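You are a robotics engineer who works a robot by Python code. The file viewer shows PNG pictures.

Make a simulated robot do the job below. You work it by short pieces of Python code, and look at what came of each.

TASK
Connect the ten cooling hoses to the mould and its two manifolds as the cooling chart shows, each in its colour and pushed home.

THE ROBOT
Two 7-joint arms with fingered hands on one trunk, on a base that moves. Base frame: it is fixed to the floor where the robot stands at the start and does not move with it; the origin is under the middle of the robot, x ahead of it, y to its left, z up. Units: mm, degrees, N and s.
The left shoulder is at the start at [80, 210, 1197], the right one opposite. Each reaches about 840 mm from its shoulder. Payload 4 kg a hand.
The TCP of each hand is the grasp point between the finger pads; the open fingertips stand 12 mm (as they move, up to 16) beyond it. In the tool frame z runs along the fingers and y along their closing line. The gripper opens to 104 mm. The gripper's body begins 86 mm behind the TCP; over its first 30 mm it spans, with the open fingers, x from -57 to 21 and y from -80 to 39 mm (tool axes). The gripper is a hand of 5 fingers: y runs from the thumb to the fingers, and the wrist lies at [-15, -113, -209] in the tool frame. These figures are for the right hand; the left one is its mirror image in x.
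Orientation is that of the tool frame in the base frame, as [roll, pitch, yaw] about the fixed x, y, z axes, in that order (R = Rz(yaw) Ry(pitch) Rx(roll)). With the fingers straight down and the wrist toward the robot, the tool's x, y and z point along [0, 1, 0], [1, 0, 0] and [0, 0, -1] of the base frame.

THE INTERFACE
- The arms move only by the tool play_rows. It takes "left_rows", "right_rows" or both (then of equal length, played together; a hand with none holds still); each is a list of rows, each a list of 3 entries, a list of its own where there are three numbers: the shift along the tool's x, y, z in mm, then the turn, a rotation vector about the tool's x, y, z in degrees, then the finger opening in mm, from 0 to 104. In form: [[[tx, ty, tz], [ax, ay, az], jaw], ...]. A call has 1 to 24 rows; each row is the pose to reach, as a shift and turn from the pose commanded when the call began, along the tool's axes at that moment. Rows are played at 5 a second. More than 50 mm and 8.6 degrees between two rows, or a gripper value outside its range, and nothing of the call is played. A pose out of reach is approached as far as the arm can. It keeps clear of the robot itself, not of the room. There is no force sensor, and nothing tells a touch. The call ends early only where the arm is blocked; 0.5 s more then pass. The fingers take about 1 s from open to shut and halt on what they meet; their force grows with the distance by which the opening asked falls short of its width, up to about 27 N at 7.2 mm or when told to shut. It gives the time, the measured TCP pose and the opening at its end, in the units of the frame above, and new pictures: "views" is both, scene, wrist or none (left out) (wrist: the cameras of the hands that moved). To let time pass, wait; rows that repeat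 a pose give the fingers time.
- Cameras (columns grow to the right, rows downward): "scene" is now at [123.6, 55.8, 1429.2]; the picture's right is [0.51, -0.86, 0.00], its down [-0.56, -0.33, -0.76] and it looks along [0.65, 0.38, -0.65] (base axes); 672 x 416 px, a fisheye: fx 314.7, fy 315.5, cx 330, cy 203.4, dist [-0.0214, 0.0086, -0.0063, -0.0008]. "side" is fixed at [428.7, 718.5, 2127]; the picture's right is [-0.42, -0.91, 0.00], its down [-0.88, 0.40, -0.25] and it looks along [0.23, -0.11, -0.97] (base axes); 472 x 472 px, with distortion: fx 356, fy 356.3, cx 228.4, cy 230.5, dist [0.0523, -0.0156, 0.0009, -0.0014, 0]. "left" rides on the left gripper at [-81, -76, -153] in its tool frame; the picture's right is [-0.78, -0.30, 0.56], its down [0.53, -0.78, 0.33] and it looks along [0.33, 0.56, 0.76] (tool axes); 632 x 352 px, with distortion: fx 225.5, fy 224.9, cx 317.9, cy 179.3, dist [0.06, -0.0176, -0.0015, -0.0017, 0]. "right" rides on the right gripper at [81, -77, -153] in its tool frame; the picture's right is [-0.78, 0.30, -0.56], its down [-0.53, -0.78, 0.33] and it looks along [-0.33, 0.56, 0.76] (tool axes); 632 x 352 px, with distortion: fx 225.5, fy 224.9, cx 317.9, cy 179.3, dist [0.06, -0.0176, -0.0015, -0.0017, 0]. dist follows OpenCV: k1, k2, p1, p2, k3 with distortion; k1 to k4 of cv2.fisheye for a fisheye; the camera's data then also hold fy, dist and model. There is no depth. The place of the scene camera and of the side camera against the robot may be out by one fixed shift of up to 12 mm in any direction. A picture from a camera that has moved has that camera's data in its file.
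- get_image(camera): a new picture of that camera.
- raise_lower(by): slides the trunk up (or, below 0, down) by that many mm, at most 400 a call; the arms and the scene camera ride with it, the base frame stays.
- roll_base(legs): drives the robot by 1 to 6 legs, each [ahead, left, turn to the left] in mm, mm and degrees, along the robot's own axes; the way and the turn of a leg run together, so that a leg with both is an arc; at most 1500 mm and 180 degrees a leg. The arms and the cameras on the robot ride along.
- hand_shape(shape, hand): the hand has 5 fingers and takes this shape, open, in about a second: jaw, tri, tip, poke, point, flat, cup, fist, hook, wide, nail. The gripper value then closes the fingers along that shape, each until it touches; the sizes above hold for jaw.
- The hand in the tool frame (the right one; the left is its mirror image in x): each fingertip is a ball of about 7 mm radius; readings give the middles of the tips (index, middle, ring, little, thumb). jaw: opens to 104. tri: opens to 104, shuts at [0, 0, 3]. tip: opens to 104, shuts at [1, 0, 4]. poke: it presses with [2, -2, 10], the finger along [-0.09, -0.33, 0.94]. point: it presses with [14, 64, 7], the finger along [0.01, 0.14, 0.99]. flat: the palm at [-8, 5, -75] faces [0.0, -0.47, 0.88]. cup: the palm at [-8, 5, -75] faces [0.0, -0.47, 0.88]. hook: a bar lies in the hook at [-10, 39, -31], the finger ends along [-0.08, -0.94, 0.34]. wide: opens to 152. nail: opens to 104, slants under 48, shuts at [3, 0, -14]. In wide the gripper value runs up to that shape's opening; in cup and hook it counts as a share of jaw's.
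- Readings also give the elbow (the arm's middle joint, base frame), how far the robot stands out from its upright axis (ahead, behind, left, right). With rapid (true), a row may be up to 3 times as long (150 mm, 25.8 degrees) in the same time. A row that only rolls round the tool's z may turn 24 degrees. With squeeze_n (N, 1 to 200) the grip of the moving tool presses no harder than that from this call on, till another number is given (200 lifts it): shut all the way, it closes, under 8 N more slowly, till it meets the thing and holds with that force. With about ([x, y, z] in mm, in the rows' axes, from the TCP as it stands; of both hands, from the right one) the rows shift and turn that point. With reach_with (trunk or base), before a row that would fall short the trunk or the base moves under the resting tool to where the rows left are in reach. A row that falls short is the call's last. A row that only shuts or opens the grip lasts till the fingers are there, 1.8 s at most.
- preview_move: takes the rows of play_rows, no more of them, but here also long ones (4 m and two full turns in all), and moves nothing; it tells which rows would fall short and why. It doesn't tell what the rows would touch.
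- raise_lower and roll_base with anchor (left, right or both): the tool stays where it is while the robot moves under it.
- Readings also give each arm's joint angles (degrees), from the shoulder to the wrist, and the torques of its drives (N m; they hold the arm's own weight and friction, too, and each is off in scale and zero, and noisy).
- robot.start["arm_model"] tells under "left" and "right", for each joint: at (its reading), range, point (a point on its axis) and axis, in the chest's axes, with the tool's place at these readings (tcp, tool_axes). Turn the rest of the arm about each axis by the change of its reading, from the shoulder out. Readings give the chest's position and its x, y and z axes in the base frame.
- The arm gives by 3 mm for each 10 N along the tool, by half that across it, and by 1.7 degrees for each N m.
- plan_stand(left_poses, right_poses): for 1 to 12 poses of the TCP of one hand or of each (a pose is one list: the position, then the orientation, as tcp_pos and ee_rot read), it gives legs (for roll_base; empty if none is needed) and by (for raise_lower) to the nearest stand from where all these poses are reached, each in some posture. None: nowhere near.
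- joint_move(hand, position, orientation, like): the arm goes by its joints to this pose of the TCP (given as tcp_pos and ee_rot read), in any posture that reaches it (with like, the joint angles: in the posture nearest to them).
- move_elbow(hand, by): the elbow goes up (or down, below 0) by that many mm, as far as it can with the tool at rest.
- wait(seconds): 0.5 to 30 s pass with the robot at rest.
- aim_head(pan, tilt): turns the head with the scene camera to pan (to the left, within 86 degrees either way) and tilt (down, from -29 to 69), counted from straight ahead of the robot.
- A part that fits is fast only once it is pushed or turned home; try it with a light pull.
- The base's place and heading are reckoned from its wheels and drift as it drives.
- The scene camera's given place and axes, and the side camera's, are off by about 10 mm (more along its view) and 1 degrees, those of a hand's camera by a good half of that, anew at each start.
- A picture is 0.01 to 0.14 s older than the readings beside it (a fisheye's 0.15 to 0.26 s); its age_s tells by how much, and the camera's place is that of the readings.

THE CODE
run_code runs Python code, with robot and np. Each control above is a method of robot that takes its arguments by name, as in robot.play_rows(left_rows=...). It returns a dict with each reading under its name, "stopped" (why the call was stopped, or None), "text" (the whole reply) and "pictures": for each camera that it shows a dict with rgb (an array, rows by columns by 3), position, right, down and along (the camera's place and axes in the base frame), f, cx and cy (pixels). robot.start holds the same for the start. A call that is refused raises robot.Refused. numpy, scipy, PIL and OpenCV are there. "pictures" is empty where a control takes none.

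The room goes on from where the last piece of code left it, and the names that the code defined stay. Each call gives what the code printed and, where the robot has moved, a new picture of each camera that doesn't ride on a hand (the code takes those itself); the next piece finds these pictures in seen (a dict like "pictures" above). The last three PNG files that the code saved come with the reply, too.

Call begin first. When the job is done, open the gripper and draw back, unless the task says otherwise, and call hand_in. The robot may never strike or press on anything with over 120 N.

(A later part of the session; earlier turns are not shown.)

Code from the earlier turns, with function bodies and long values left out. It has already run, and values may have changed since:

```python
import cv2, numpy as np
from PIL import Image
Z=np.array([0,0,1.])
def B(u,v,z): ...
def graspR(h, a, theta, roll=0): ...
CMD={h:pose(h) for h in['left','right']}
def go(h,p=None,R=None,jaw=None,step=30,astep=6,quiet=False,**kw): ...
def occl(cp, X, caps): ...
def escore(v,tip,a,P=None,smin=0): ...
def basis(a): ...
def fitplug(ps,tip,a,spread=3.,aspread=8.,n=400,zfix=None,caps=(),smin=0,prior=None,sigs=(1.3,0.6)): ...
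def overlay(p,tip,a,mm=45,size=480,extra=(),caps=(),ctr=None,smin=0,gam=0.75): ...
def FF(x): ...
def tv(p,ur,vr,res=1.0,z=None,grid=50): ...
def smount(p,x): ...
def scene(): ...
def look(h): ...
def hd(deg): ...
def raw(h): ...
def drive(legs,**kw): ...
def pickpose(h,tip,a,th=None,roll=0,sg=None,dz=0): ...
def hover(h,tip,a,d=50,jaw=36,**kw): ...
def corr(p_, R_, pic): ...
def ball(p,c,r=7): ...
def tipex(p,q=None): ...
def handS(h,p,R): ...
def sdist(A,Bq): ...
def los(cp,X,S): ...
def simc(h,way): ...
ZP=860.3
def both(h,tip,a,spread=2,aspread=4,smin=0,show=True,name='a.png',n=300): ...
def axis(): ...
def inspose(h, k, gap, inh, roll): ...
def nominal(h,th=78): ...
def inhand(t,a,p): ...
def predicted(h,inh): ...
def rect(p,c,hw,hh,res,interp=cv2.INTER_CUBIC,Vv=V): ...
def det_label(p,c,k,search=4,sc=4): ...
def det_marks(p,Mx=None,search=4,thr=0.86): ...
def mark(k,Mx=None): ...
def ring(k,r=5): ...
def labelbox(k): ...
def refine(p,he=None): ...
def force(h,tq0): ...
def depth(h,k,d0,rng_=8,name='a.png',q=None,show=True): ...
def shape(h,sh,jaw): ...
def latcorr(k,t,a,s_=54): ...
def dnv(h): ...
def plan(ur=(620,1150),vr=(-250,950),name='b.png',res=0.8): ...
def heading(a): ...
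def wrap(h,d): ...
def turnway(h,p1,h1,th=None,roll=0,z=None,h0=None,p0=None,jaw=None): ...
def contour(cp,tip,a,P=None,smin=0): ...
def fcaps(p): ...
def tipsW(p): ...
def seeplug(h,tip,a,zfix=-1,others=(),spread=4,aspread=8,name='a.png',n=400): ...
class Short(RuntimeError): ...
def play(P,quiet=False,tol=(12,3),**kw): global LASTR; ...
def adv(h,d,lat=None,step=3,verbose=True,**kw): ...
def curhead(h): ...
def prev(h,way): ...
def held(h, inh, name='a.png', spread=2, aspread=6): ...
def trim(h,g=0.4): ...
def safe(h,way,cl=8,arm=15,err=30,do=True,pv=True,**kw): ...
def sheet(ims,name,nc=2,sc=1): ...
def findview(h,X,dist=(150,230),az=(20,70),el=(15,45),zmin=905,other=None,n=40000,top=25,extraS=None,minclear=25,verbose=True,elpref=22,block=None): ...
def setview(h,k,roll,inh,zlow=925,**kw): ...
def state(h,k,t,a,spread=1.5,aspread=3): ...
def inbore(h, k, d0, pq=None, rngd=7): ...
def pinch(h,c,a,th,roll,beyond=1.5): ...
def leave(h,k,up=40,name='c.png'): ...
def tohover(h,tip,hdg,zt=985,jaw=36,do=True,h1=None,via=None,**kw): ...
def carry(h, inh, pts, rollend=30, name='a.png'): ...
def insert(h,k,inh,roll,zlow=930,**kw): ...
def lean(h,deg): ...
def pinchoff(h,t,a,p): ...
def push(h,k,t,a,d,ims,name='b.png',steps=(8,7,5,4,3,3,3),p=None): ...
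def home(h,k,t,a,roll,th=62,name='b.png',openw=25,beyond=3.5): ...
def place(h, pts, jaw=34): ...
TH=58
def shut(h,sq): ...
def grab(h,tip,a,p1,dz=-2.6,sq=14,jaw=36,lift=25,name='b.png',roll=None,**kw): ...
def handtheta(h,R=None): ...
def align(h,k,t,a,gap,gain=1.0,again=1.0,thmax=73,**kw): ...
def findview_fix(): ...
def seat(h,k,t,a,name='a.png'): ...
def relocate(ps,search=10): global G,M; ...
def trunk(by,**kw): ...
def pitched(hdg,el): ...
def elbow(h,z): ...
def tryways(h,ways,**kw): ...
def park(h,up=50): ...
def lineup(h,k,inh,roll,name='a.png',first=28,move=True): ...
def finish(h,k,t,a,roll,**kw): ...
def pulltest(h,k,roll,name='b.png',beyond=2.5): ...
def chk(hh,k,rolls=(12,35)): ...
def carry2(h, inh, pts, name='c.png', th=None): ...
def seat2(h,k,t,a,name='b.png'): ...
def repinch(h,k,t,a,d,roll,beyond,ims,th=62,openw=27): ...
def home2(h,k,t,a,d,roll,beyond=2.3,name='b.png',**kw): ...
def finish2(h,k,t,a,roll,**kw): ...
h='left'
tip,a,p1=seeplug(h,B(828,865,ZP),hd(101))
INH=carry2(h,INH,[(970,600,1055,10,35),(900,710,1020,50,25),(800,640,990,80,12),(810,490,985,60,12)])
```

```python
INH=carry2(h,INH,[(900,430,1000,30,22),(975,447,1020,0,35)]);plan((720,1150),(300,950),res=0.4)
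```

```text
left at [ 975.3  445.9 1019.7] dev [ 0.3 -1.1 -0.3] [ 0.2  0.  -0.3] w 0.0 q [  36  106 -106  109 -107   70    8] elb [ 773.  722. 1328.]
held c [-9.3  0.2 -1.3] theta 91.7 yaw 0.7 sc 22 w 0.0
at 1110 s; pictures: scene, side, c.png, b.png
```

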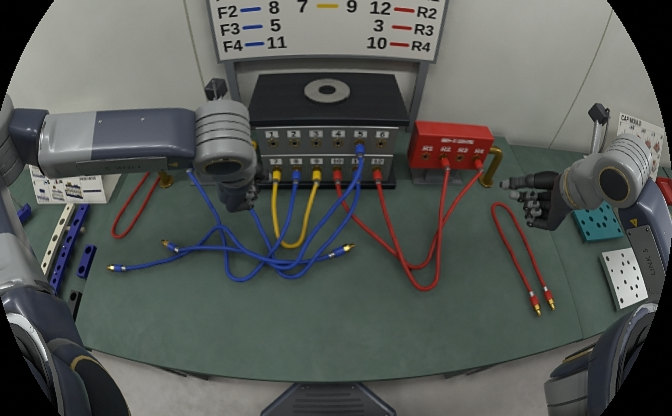

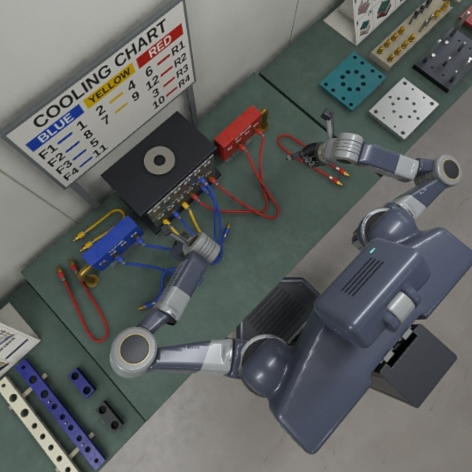

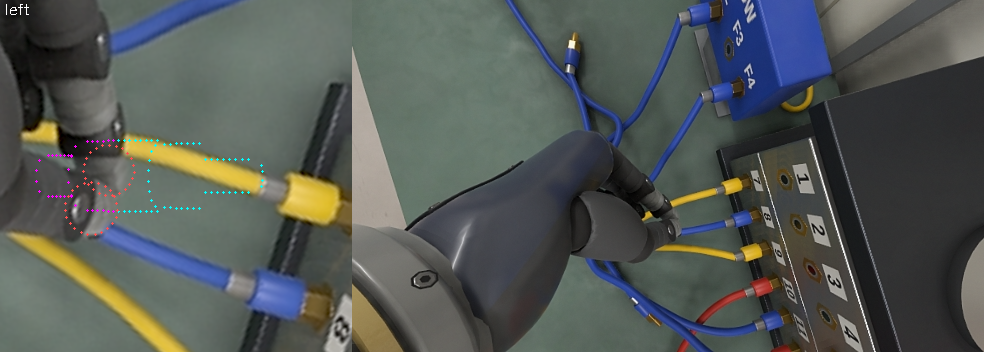

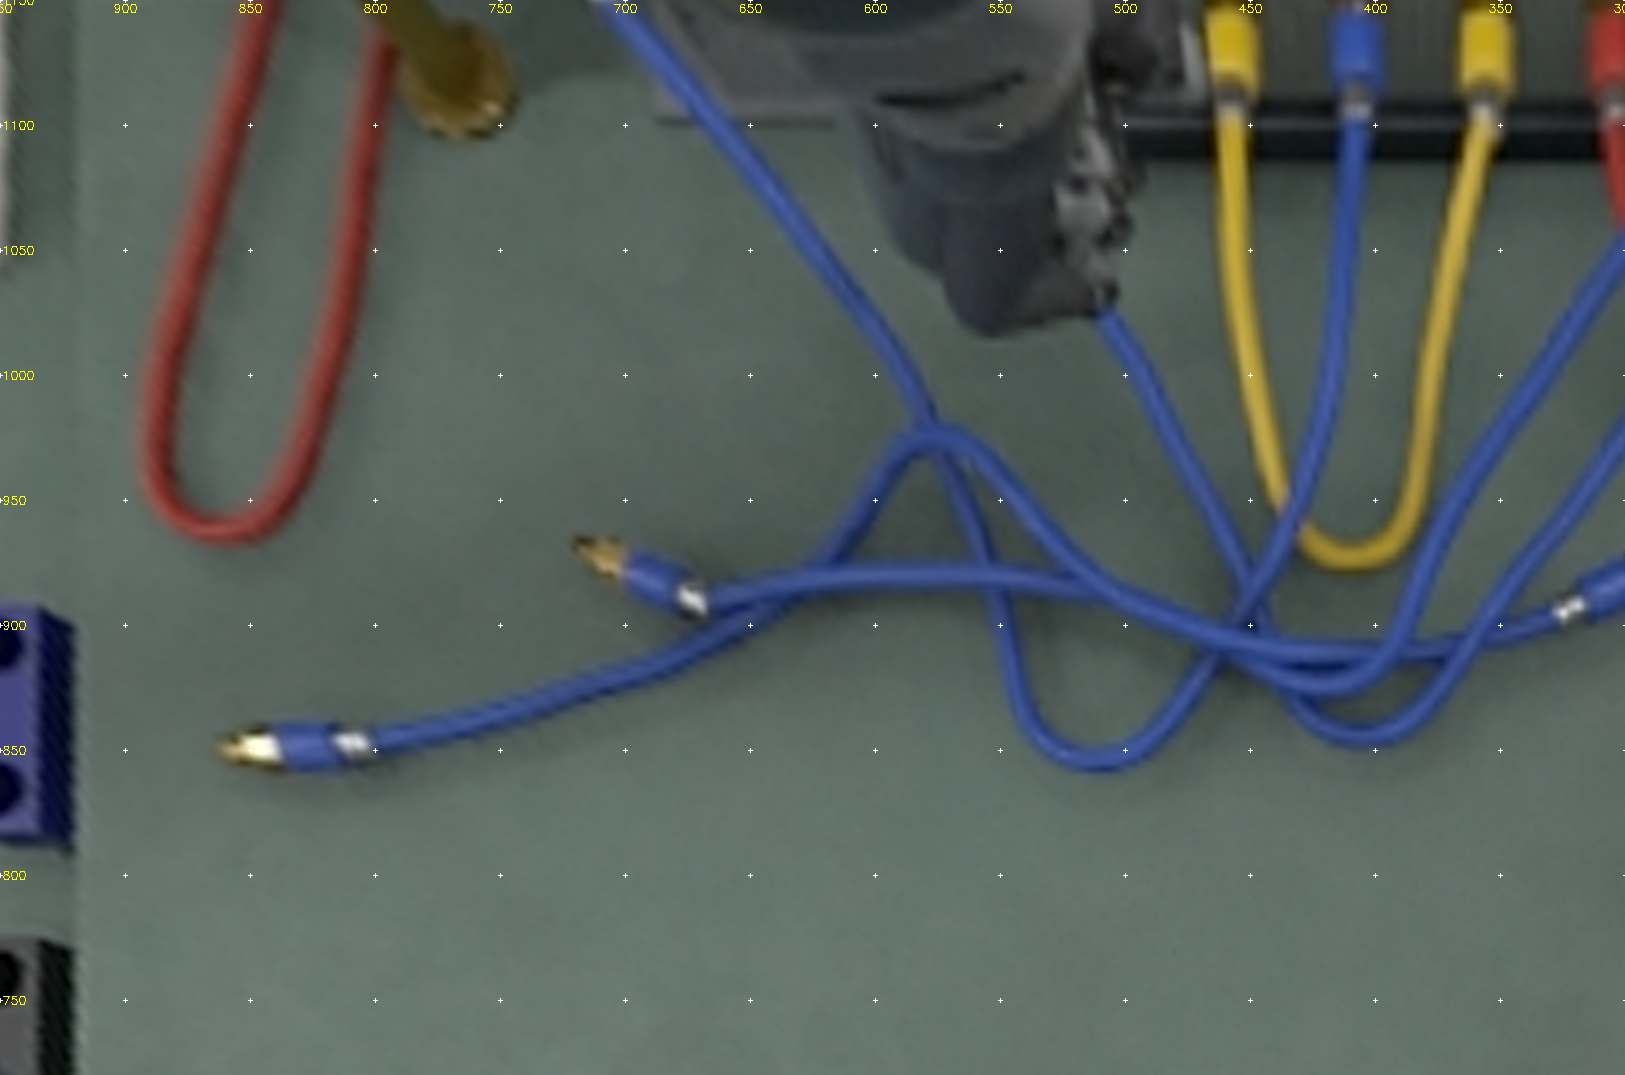

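```python
go(h,jaw=34,quiet=True)
p=look('left');sc_=scene()
sheet([tv(sc_,(800,1020),(230,680),0.3,z=875,grid=50)],'a.png',1)
Image.fromarray(tv(seen['side'],(780,1040),(200,900),0.45,z=870)).save('b.png') if 0 else None
Image.fromarray(cv2.resize(p['rgb'],None,fx=2.5,fy=2.5,interpolation=cv2.INTER_CUBIC)).save('c.png')
q=look('right');Image.fromarray(cv2.resize(q['rgb'],None,fx=2.5,fy=2.5,interpolation=cv2.INTER_CUBIC)).save('b.png')
```

```text
at 1111 s; pictures: scene, side, a.png, c.png, b.png
```

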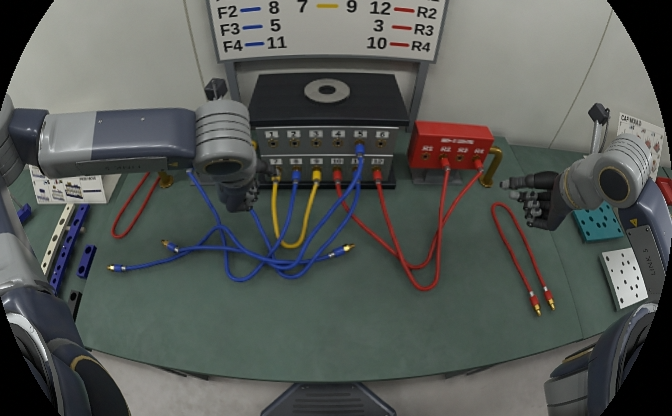

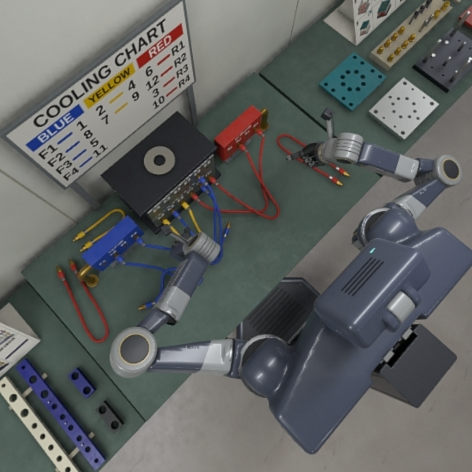

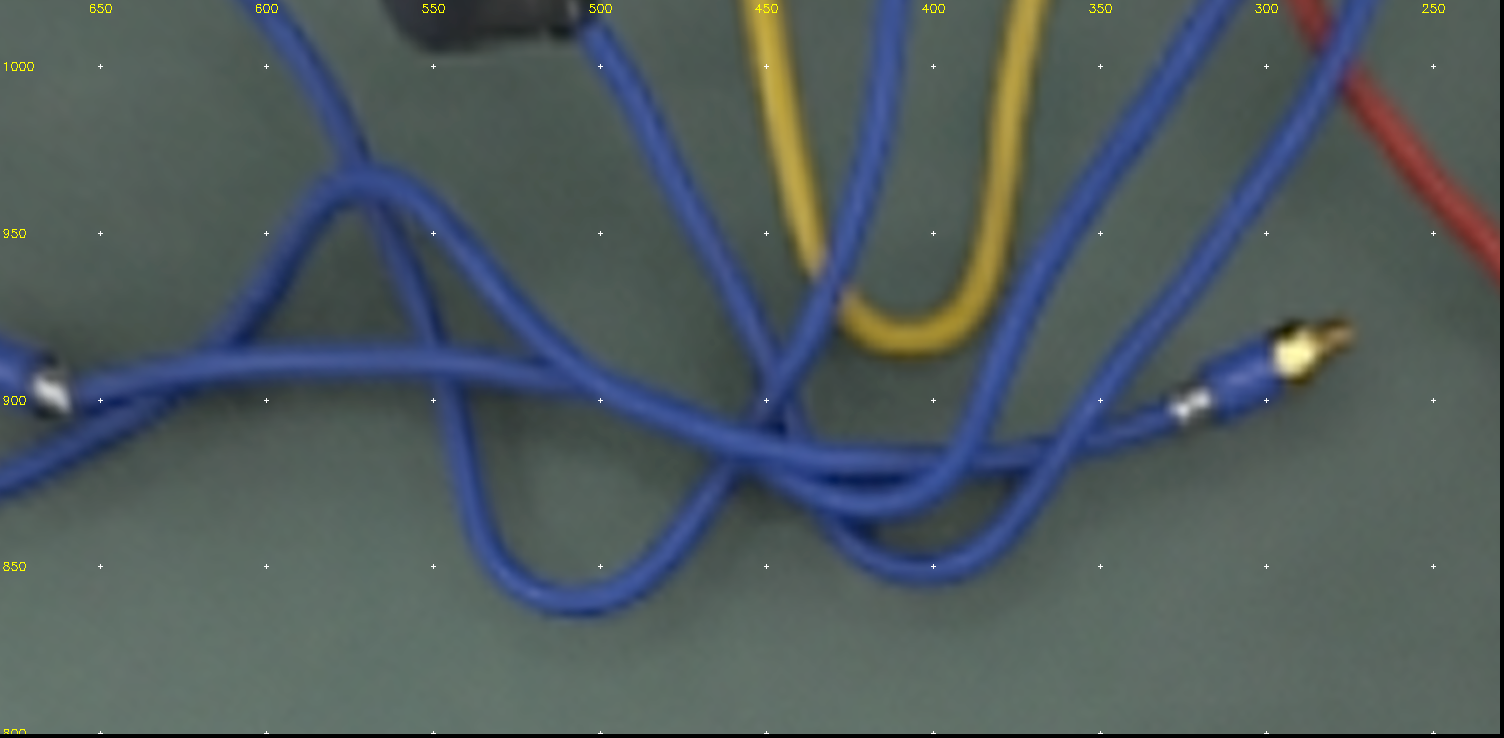

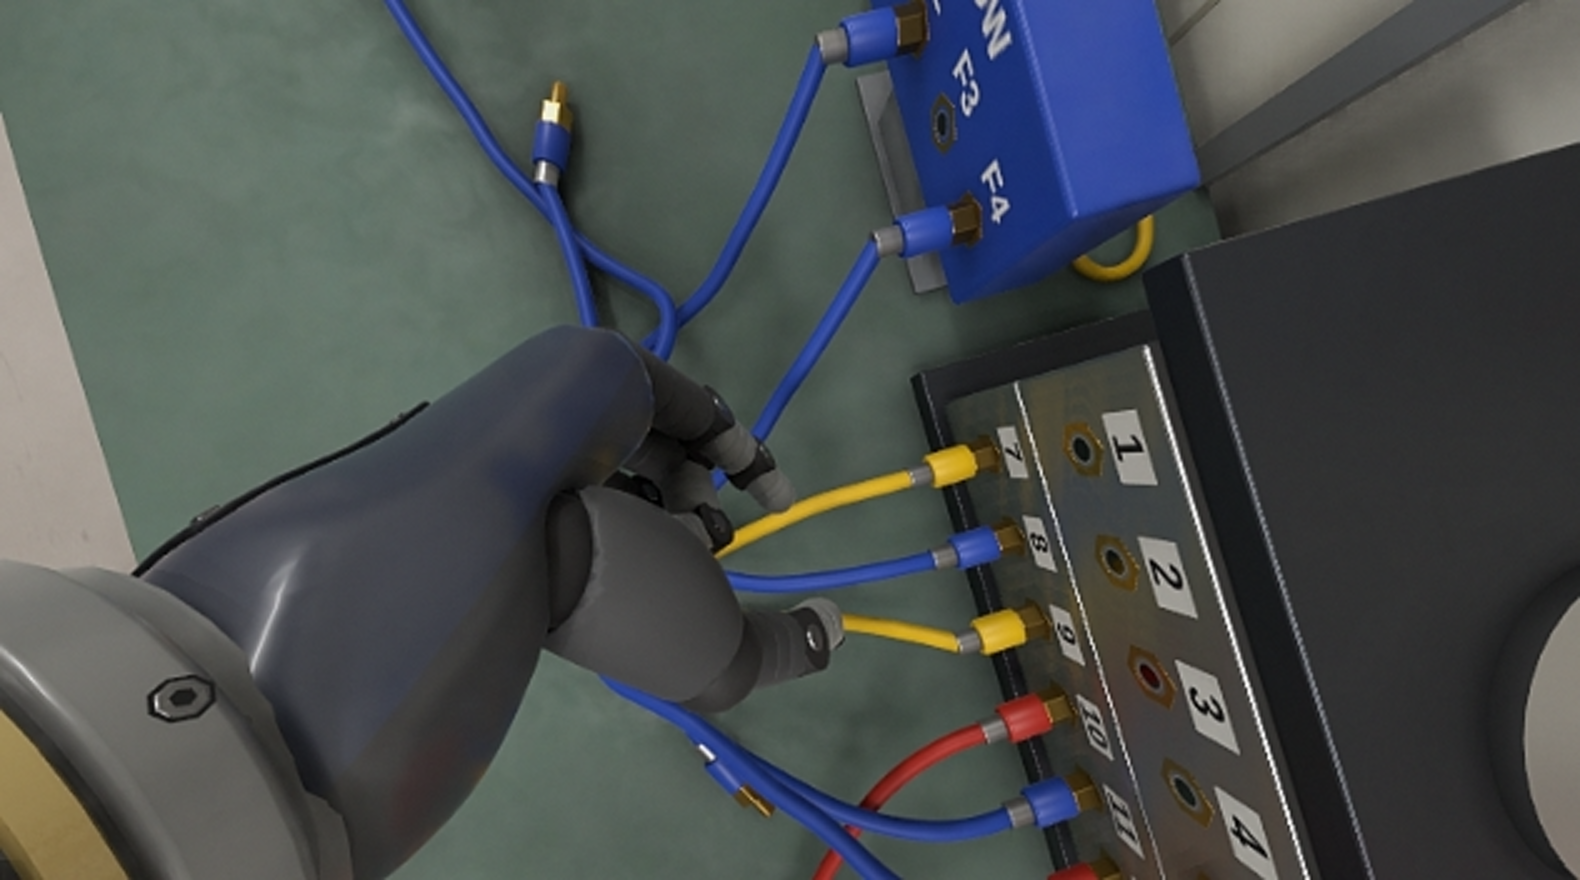

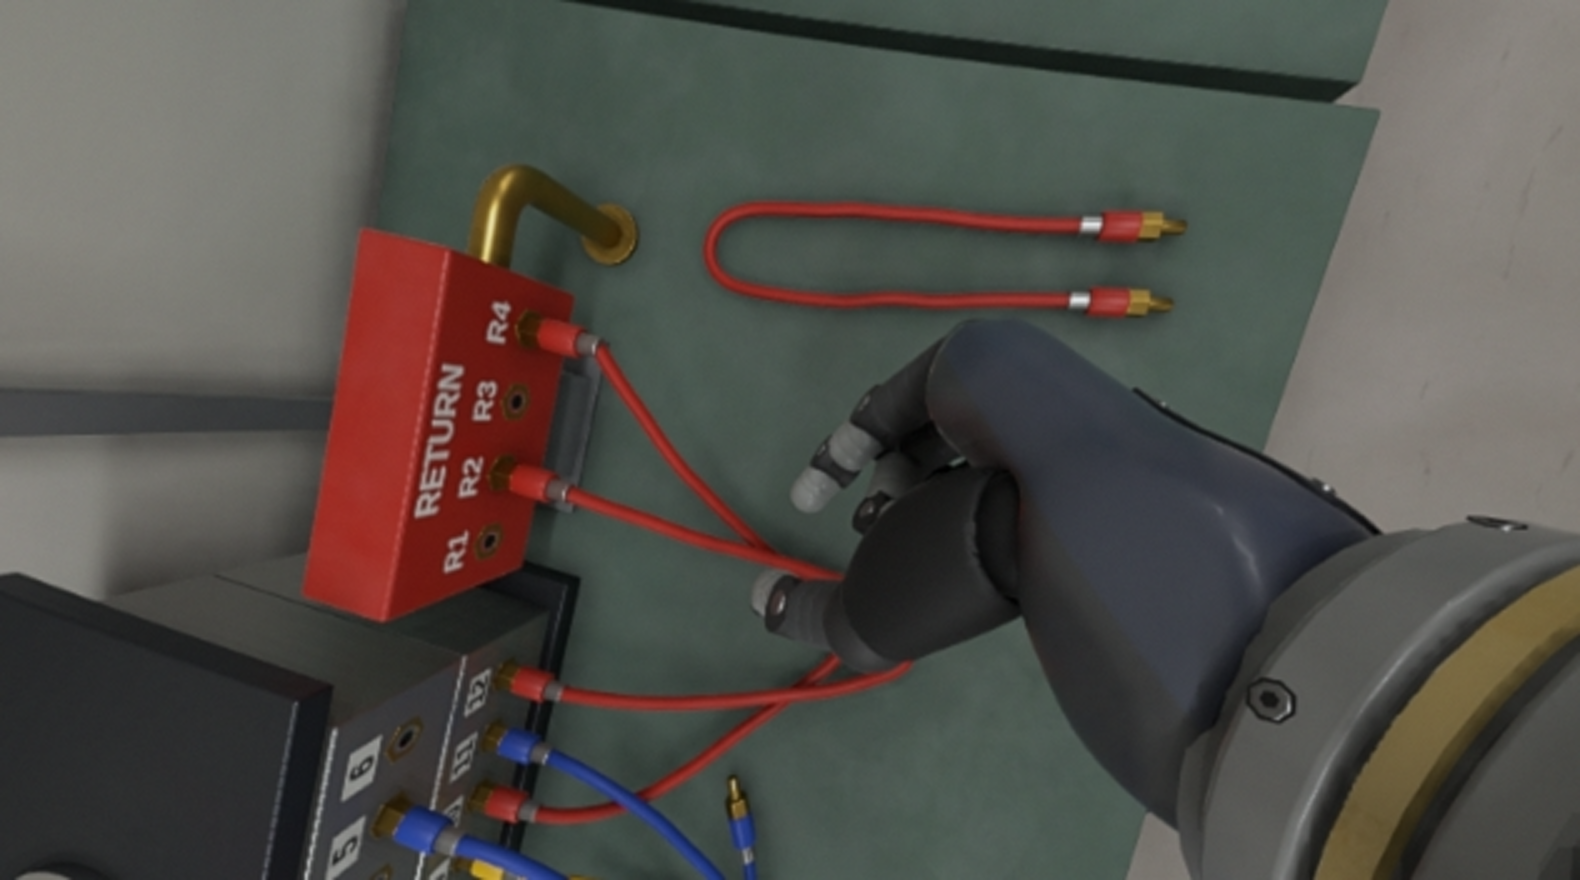

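```python
h='left'
safe(h,[(B(950,620,1030),graspR(h,hd(0),TH,35),32)],quiet=True)
tohover(h,B(931,719,ZP),65,via=(920,680,990),zt=965,jaw=32); tip,a,p1=seeplug(h,B(931,719,ZP),hd(65),spread=5,aspread=12)
```

```text
left at [932.5 668.6 908.2] dev [ 1.8  0.  -0.3] [ 0.2 -0.1  0.1] w 32.4 q [  26   90 -126   72  -91  101   31] elb [ 810.  687. 1252.]
plug tip [934.7 716.3 860.3] heading 64.1 pitch 0.0 score 55.6 marks 0 [ 0.6  0.2 -0.1  0.1 -0.   0. ]
at 1117 s; pictures: scene, side, a.png
```

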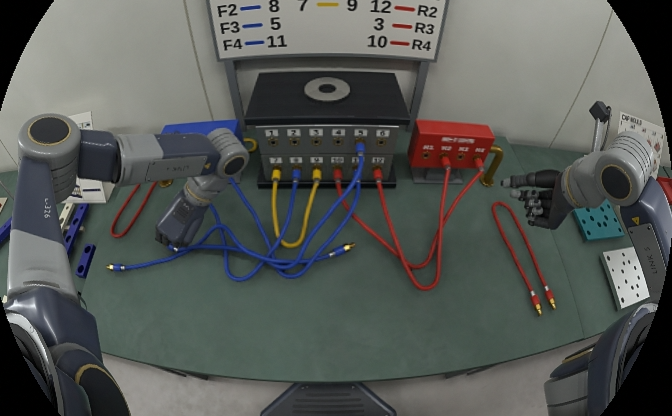

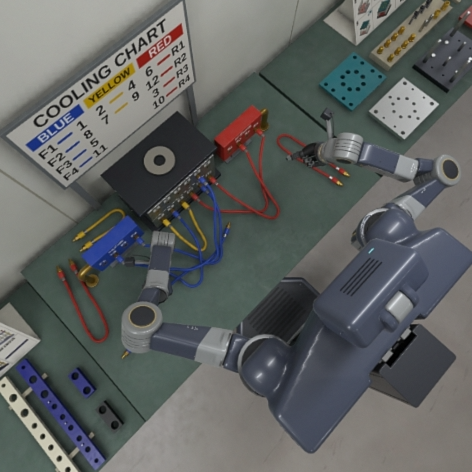

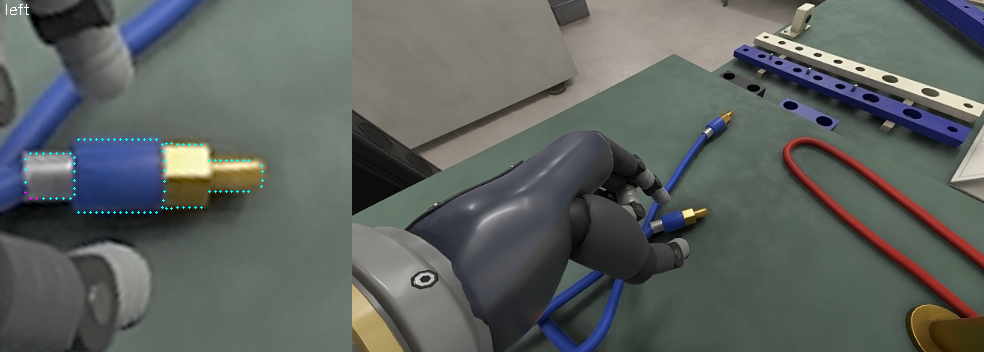

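```python
INH=grab(h,tip,a,p1,dz=-3.0,jaw=28,sg=38,lift=30)
place(h,[(860,675,905,95),(795,640,895,120)])
go(h,CMD[h][0]+Z*50,quiet=True);park(h);plan((650,1150),(200,950),res=0.45)
```

```text
width 16.8 18.0 dev [-0.7 -0.1  1.2] [[-1.0, 14.2, 4.3], [-1.3, -15.0, 2.2]]
held c [-1.8 -0.3  2.9] theta 58.2 yaw 2.2 sc 43 w 18.0
at 1137 s; pictures: scene, side, b.png
```

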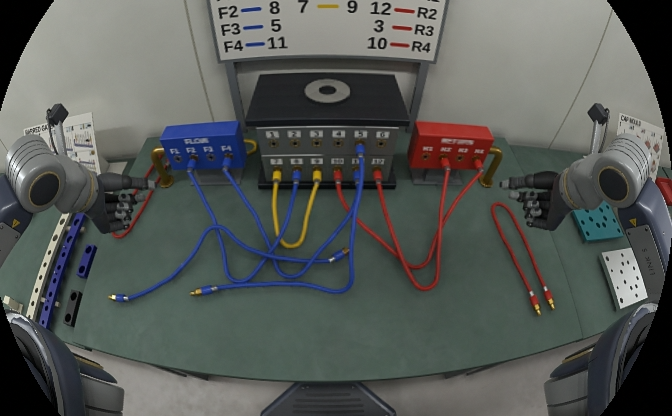

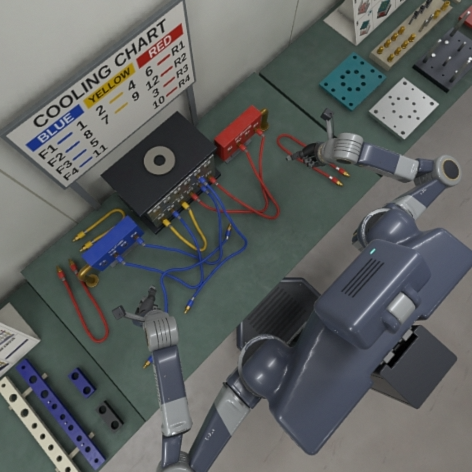

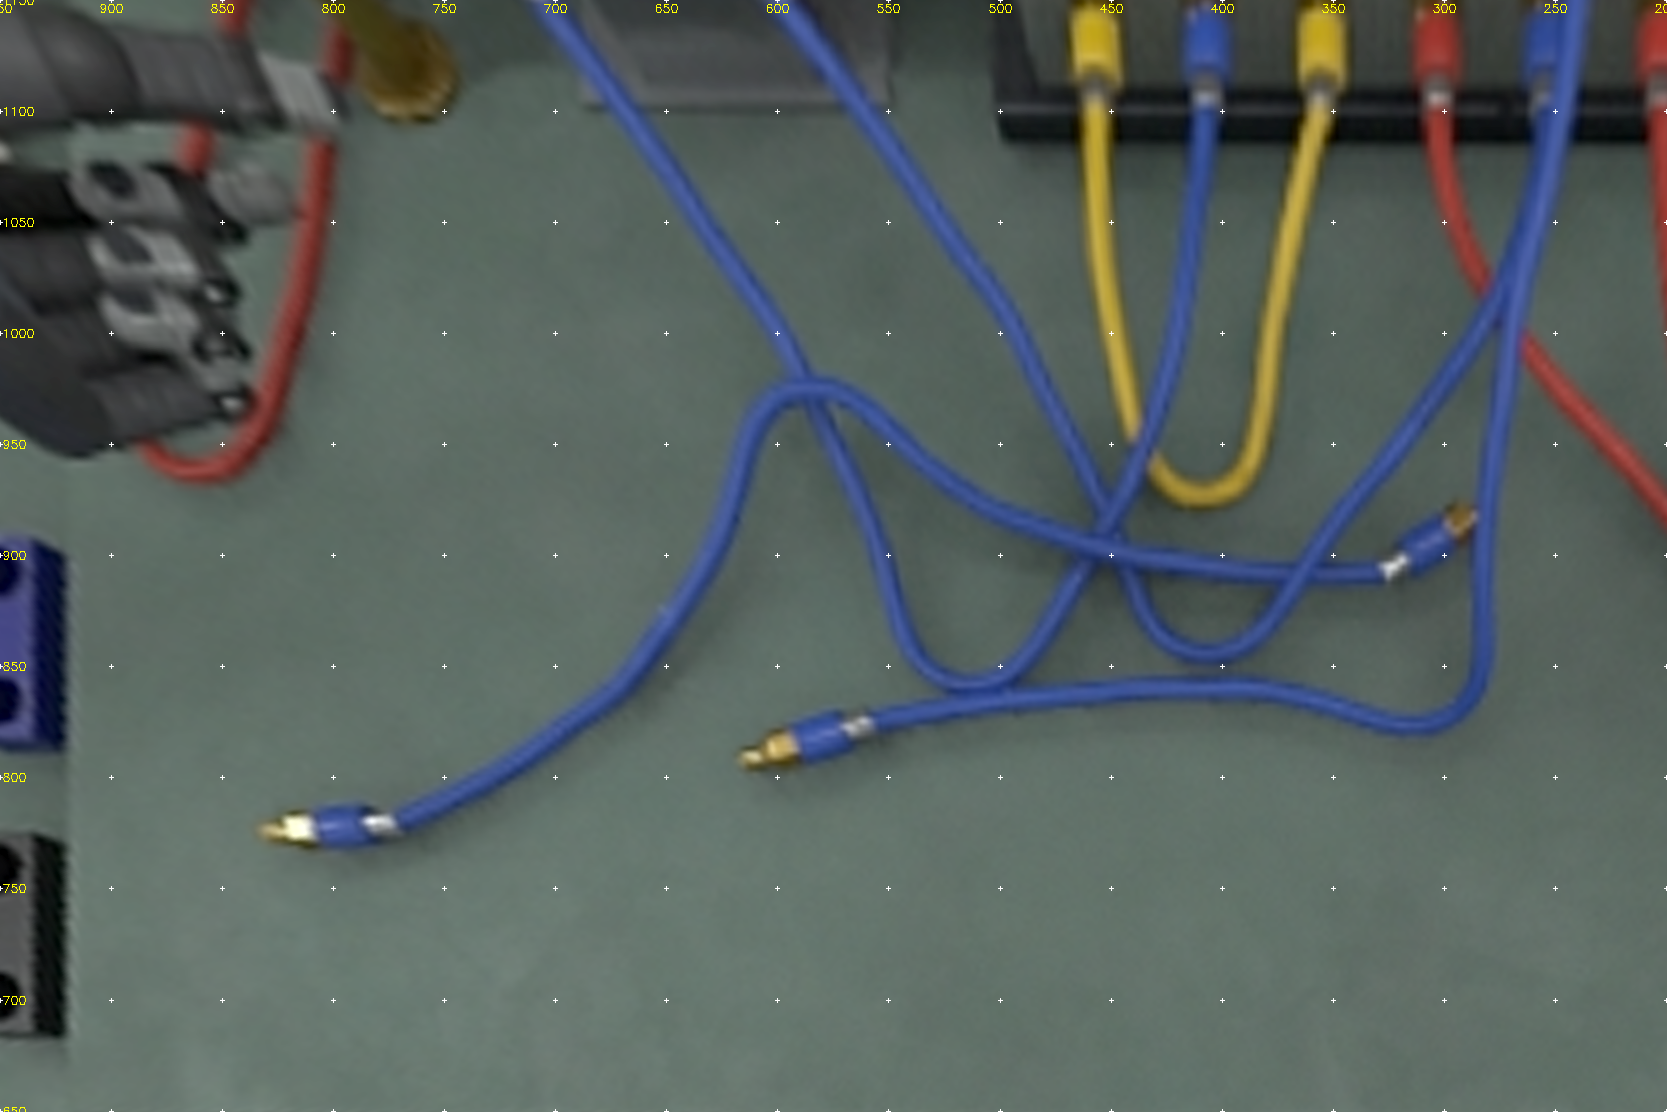

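```python
h='left';SG=39
tohover(h,B(776,834,ZP),92,via=(860,740,985),zt=965); tip,a,p1=seeplug(h,B(777,832,ZP),hd(92))
```

```text
left at [798.5 792.6 907.5] dev [-0.   1.6 -1. ] [0.2 0.2 0.2] w 37.0 q [  56   90 -126   83  -90  102   40] elb [ 705.  797. 1254.]
plug tip [777.8 828.7 860.3] heading 95.6 pitch 0.0 score 52.7 marks 0 [-0.2  0.5 -0.4  0.   0.1  0.1]
at 1142 s; pictures: scene, side, a.png
```

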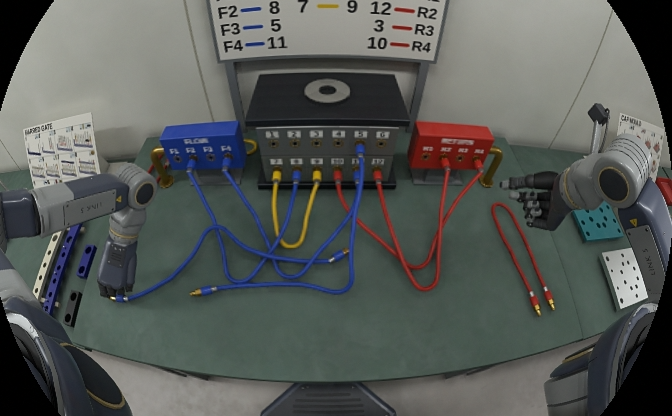

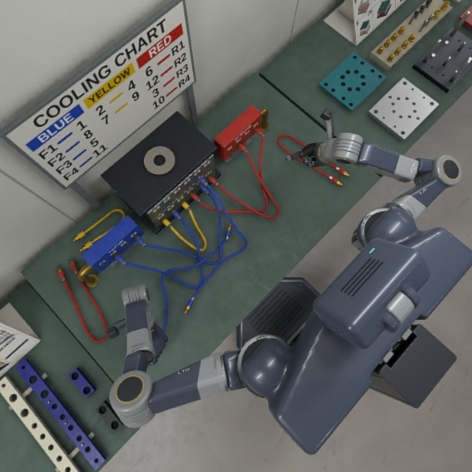

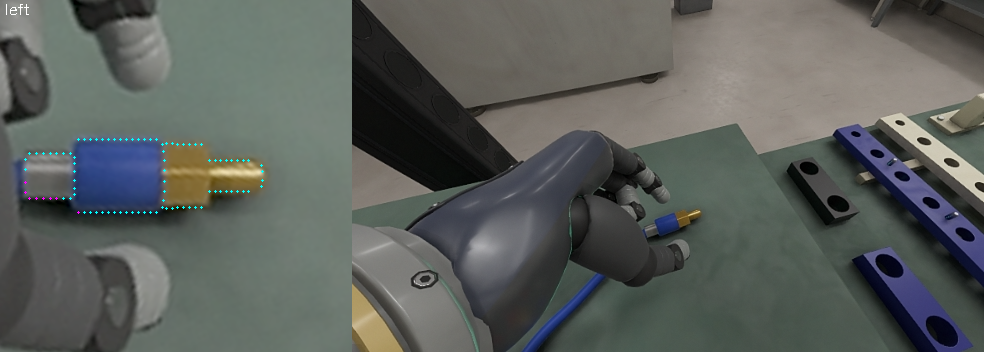

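```python
INH=grab(h,tip,a,p1,dz=-3.0,jaw=30)
k='F1';roll=35
INH=carry2(h,INH,[(850,810,935,90,5),(950,790,990,60,20),(990,730,1010,25,35),(990,688,995,0,35)])
```

```text
width 10.9 11.9 dev [ 0.2 -1.1  0.6] [[-0.2, 11.9, 4.4], [0.3, -16.2, 3.1]]
held c [-2.5 -2.7  4.7] theta 58.6 yaw -1.2 sc 44 w 11.9
left at [989.2 687.5 995.2] dev [-0.8 -0.5  0.2] [-0.1 -0.3  0.2] w 12.0 q [  75   98 -105  101 -104   55  -38] elb [ 608.  829. 1283.]
held c [-2.7 -2.6  4.3] theta 54.7 yaw -1.7 sc 43 w 12.0
at 1154 s; pictures: scene, side, b.png, c.png
```

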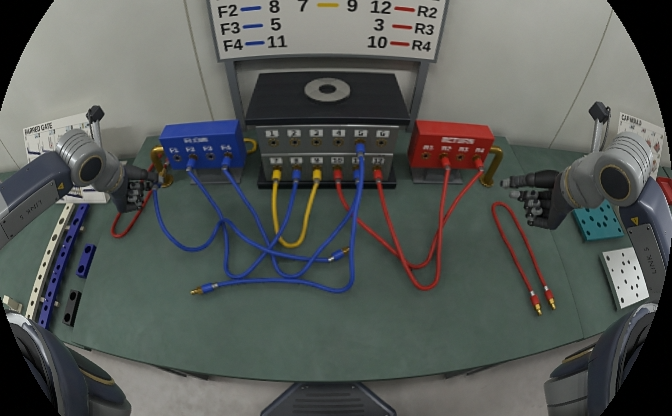

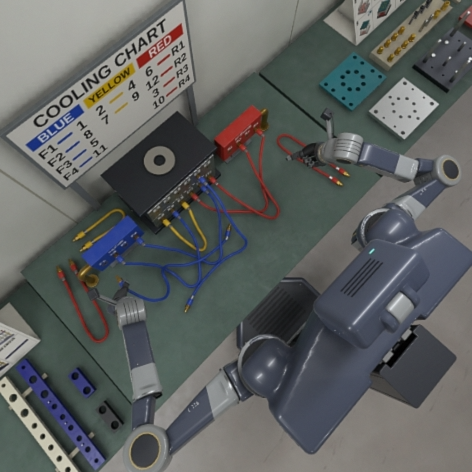

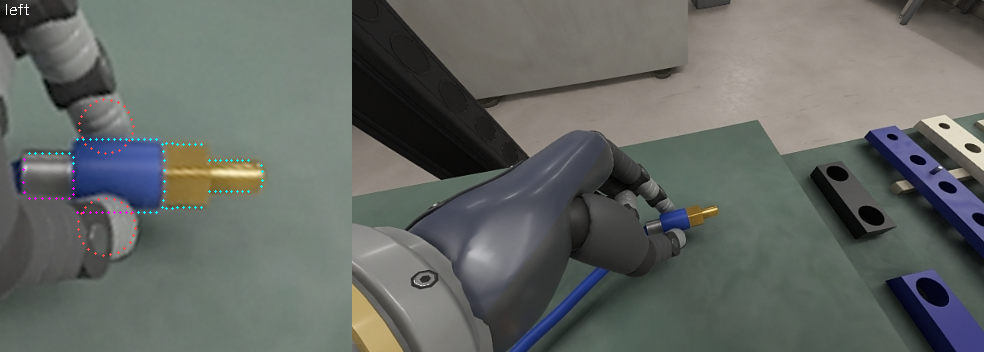

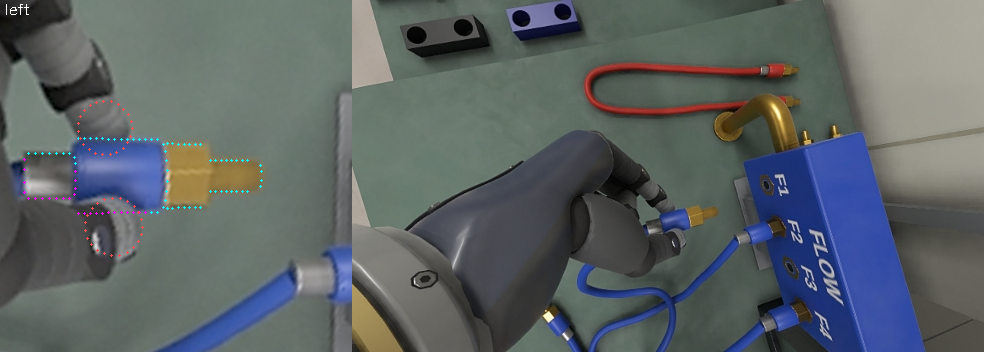

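```python
setview(h,k,roll,INH,zlow=960,dist=(150,300))
t,a=lineup(h,k,INH,roll)
```

```text
view: tcp [ 916.  637. 1010.] cam [1001.  467. 1052.] d 249 el 21 q [-11.  59. -65.  62. -89.  48. -20.] 9294 233
right at [ 916.7  638.  1008.7] dev [ 0.6  0.6 -1.3] [-0.1  0.1 -0.1] w 24.1 q [-10  59 -66  63 -90  48 -20] elb [ 802.  147. 1077.]
tip [1069.6  685.   961.8] head -0.9 pitch -2.1 sc 42 | in hand c [-3.1 -2.7  4.2] theta 52.7 yaw -1.2 w 12.0 t 1161.3
   rel [-28.2  -0.9   0.3] 4 2
tip [1081.   685.4  960.7] head -0.7 pitch -0.2 sc 42 | in hand c [-2.9 -2.5  4.8] theta 52.2 yaw -1.5 w 12.0 t 1162.0
   rel [-16.9  -0.5  -0.8] 4 2
tip [1093.3  685.4  962.2] head -0.8 pitch -0.1 sc 42 | in hand c [-3.1 -2.6  4.5] theta 52.0 yaw -1.8 w 12.0 t 1162.8
   rel [-4.5 -0.5  0.7] 4 2
at 1163 s; pictures: scene, side, a.png
```

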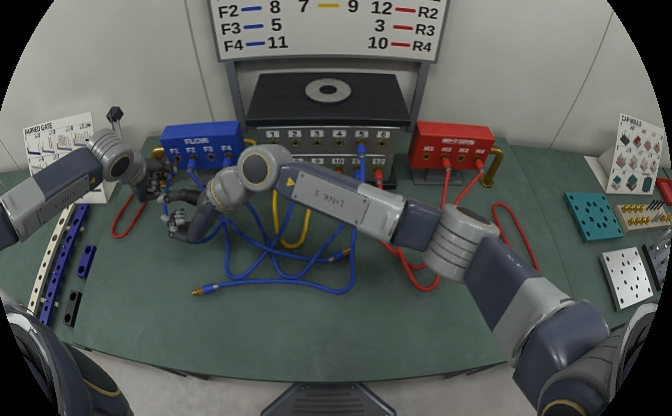

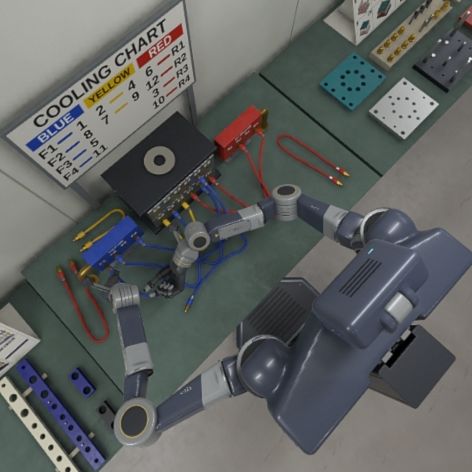

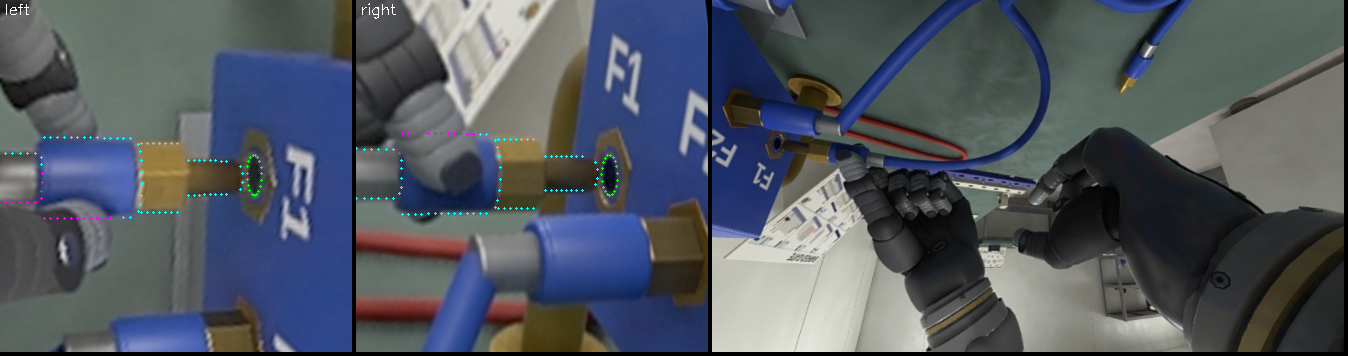

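```python
finish2(h,k,t,a,roll)
```

```text
F1 depth 3.1 head -1.8 pitch -1.0 sc 0.48 marks 3 1 dev [-2.6  0.2  0.8] w 12.3
     grip [38.8  1.3  0.8 13.9]
  F1 depth 4.4 head -3.0 pitch -0.2 sc 0.47 marks 3 1 dev [-3.3  2.7 -0. ] w 11.4
     grip [38.5  0.9  1.3 12.1]
  F1 depth 8.3 head -0.6 pitch 2.0 sc 0.46 marks 3 1 dev [-2.7  1.  -0.5] w 11.4
     grip [38.7  0.   0.3 12.5]
  F1 depth 8.2 head 1.7 pitch 1.1 sc 0.52 marks 2 1 dev [ 1.4 -0.   0.7] w 26.1
  F1 depth 8.3 head 1.8 pitch 0.7 sc 0.58 marks 2 1 dev [-0.3 -0.2  1.3] w 26.1
  F1 depth 8.3 head 1.5 pitch 1.0 sc 0.58 marks 2 1 dev [ 0.8 -0.3  0.4] w 2.4
     pinch [55.6  2.4  1.5  7. ]
  F1 depth 8.7 head -0.4 pitch 2.8 sc 0.58 marks 2 1 dev [-4.   1.8  0. ] w 2.4
     pinch [54.8  1.8  0.9  7.4]
  F1 depth 9.3 head -0.7 pitch 3.4 sc 0.61 marks 2 1 dev [-6.1  2.2  0.8] w 2.0
     pinch [53.7  0.7  0.5  6.9]
  F1 depth 9.9 head -1.5 pitch 3.7 sc 0.61 marks 2 1 dev [-10.2   3.5  -2.7] w 1.8
     pinch [52.7  1.6  0.3  7.4]
  F1 depth 14.2 head -1.8 pitch 0.9 sc 0.53 marks 2 1 dev [-9.6  3.7 -1.8] w 1.7
     pinch [51.7  1.   0.3  5.8]
  F1 depth 14.3 head -2.1 pitch 0.8 sc 0.54 marks 2 1 dev [-11.8   3.7  -1.8] w 1.7
  F1 depth 14.3 head 1.3 pitch -2.6 sc 0.54 marks 2 1 dev [ 5.4  1.  -0.4] w 1.7
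  pull [-9.6  1.2  0.6]
  F1 depth 14.4 head 0.9 pitch -2.7 sc 0.55 marks 2 1 dev [-1.4 -0.6  2. ] w 23.3
at 1180 s; pictures: scene, side, b.png, c.png
```

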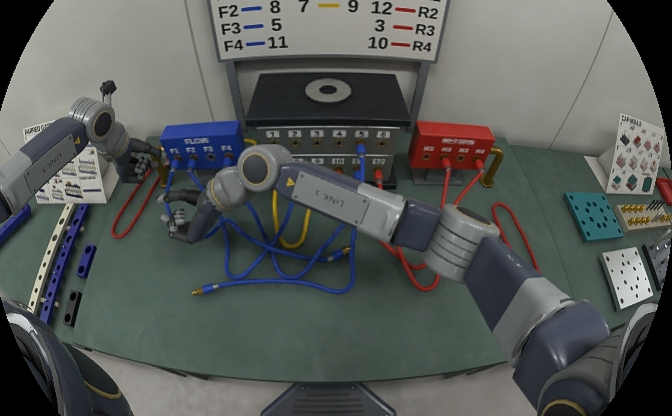

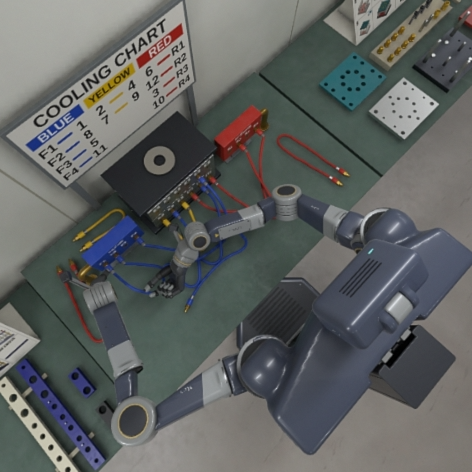

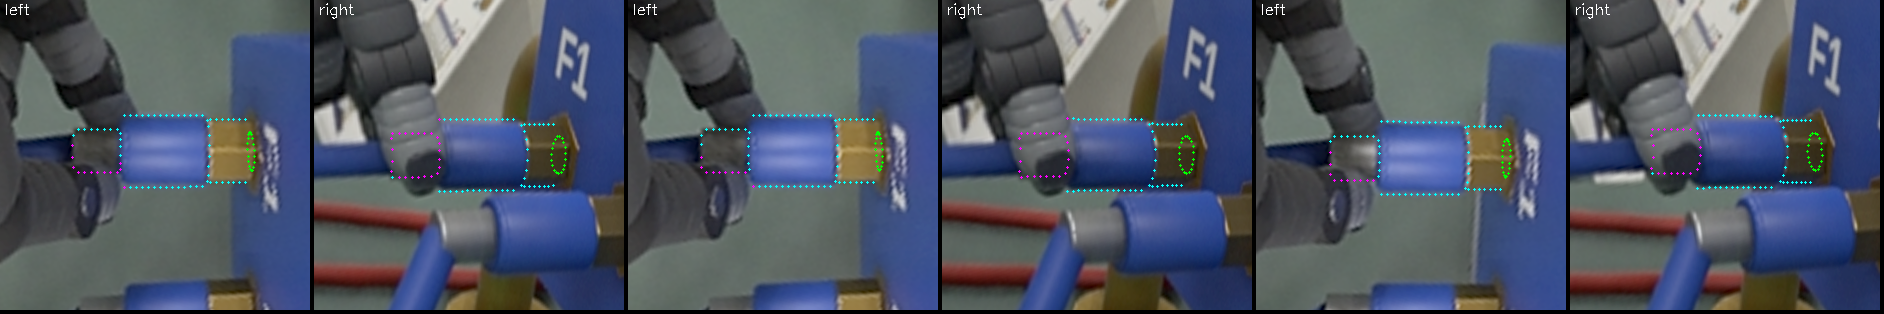

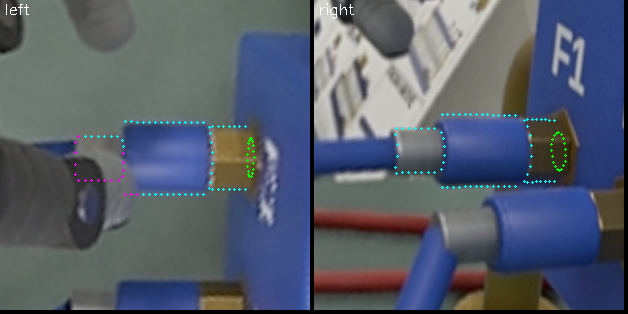

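```python
park('right'); park('left'); sc_=plan((650,1150),(200,950),res=0.45)
```

```text
at 1187 s; pictures: scene, side, b.png
```

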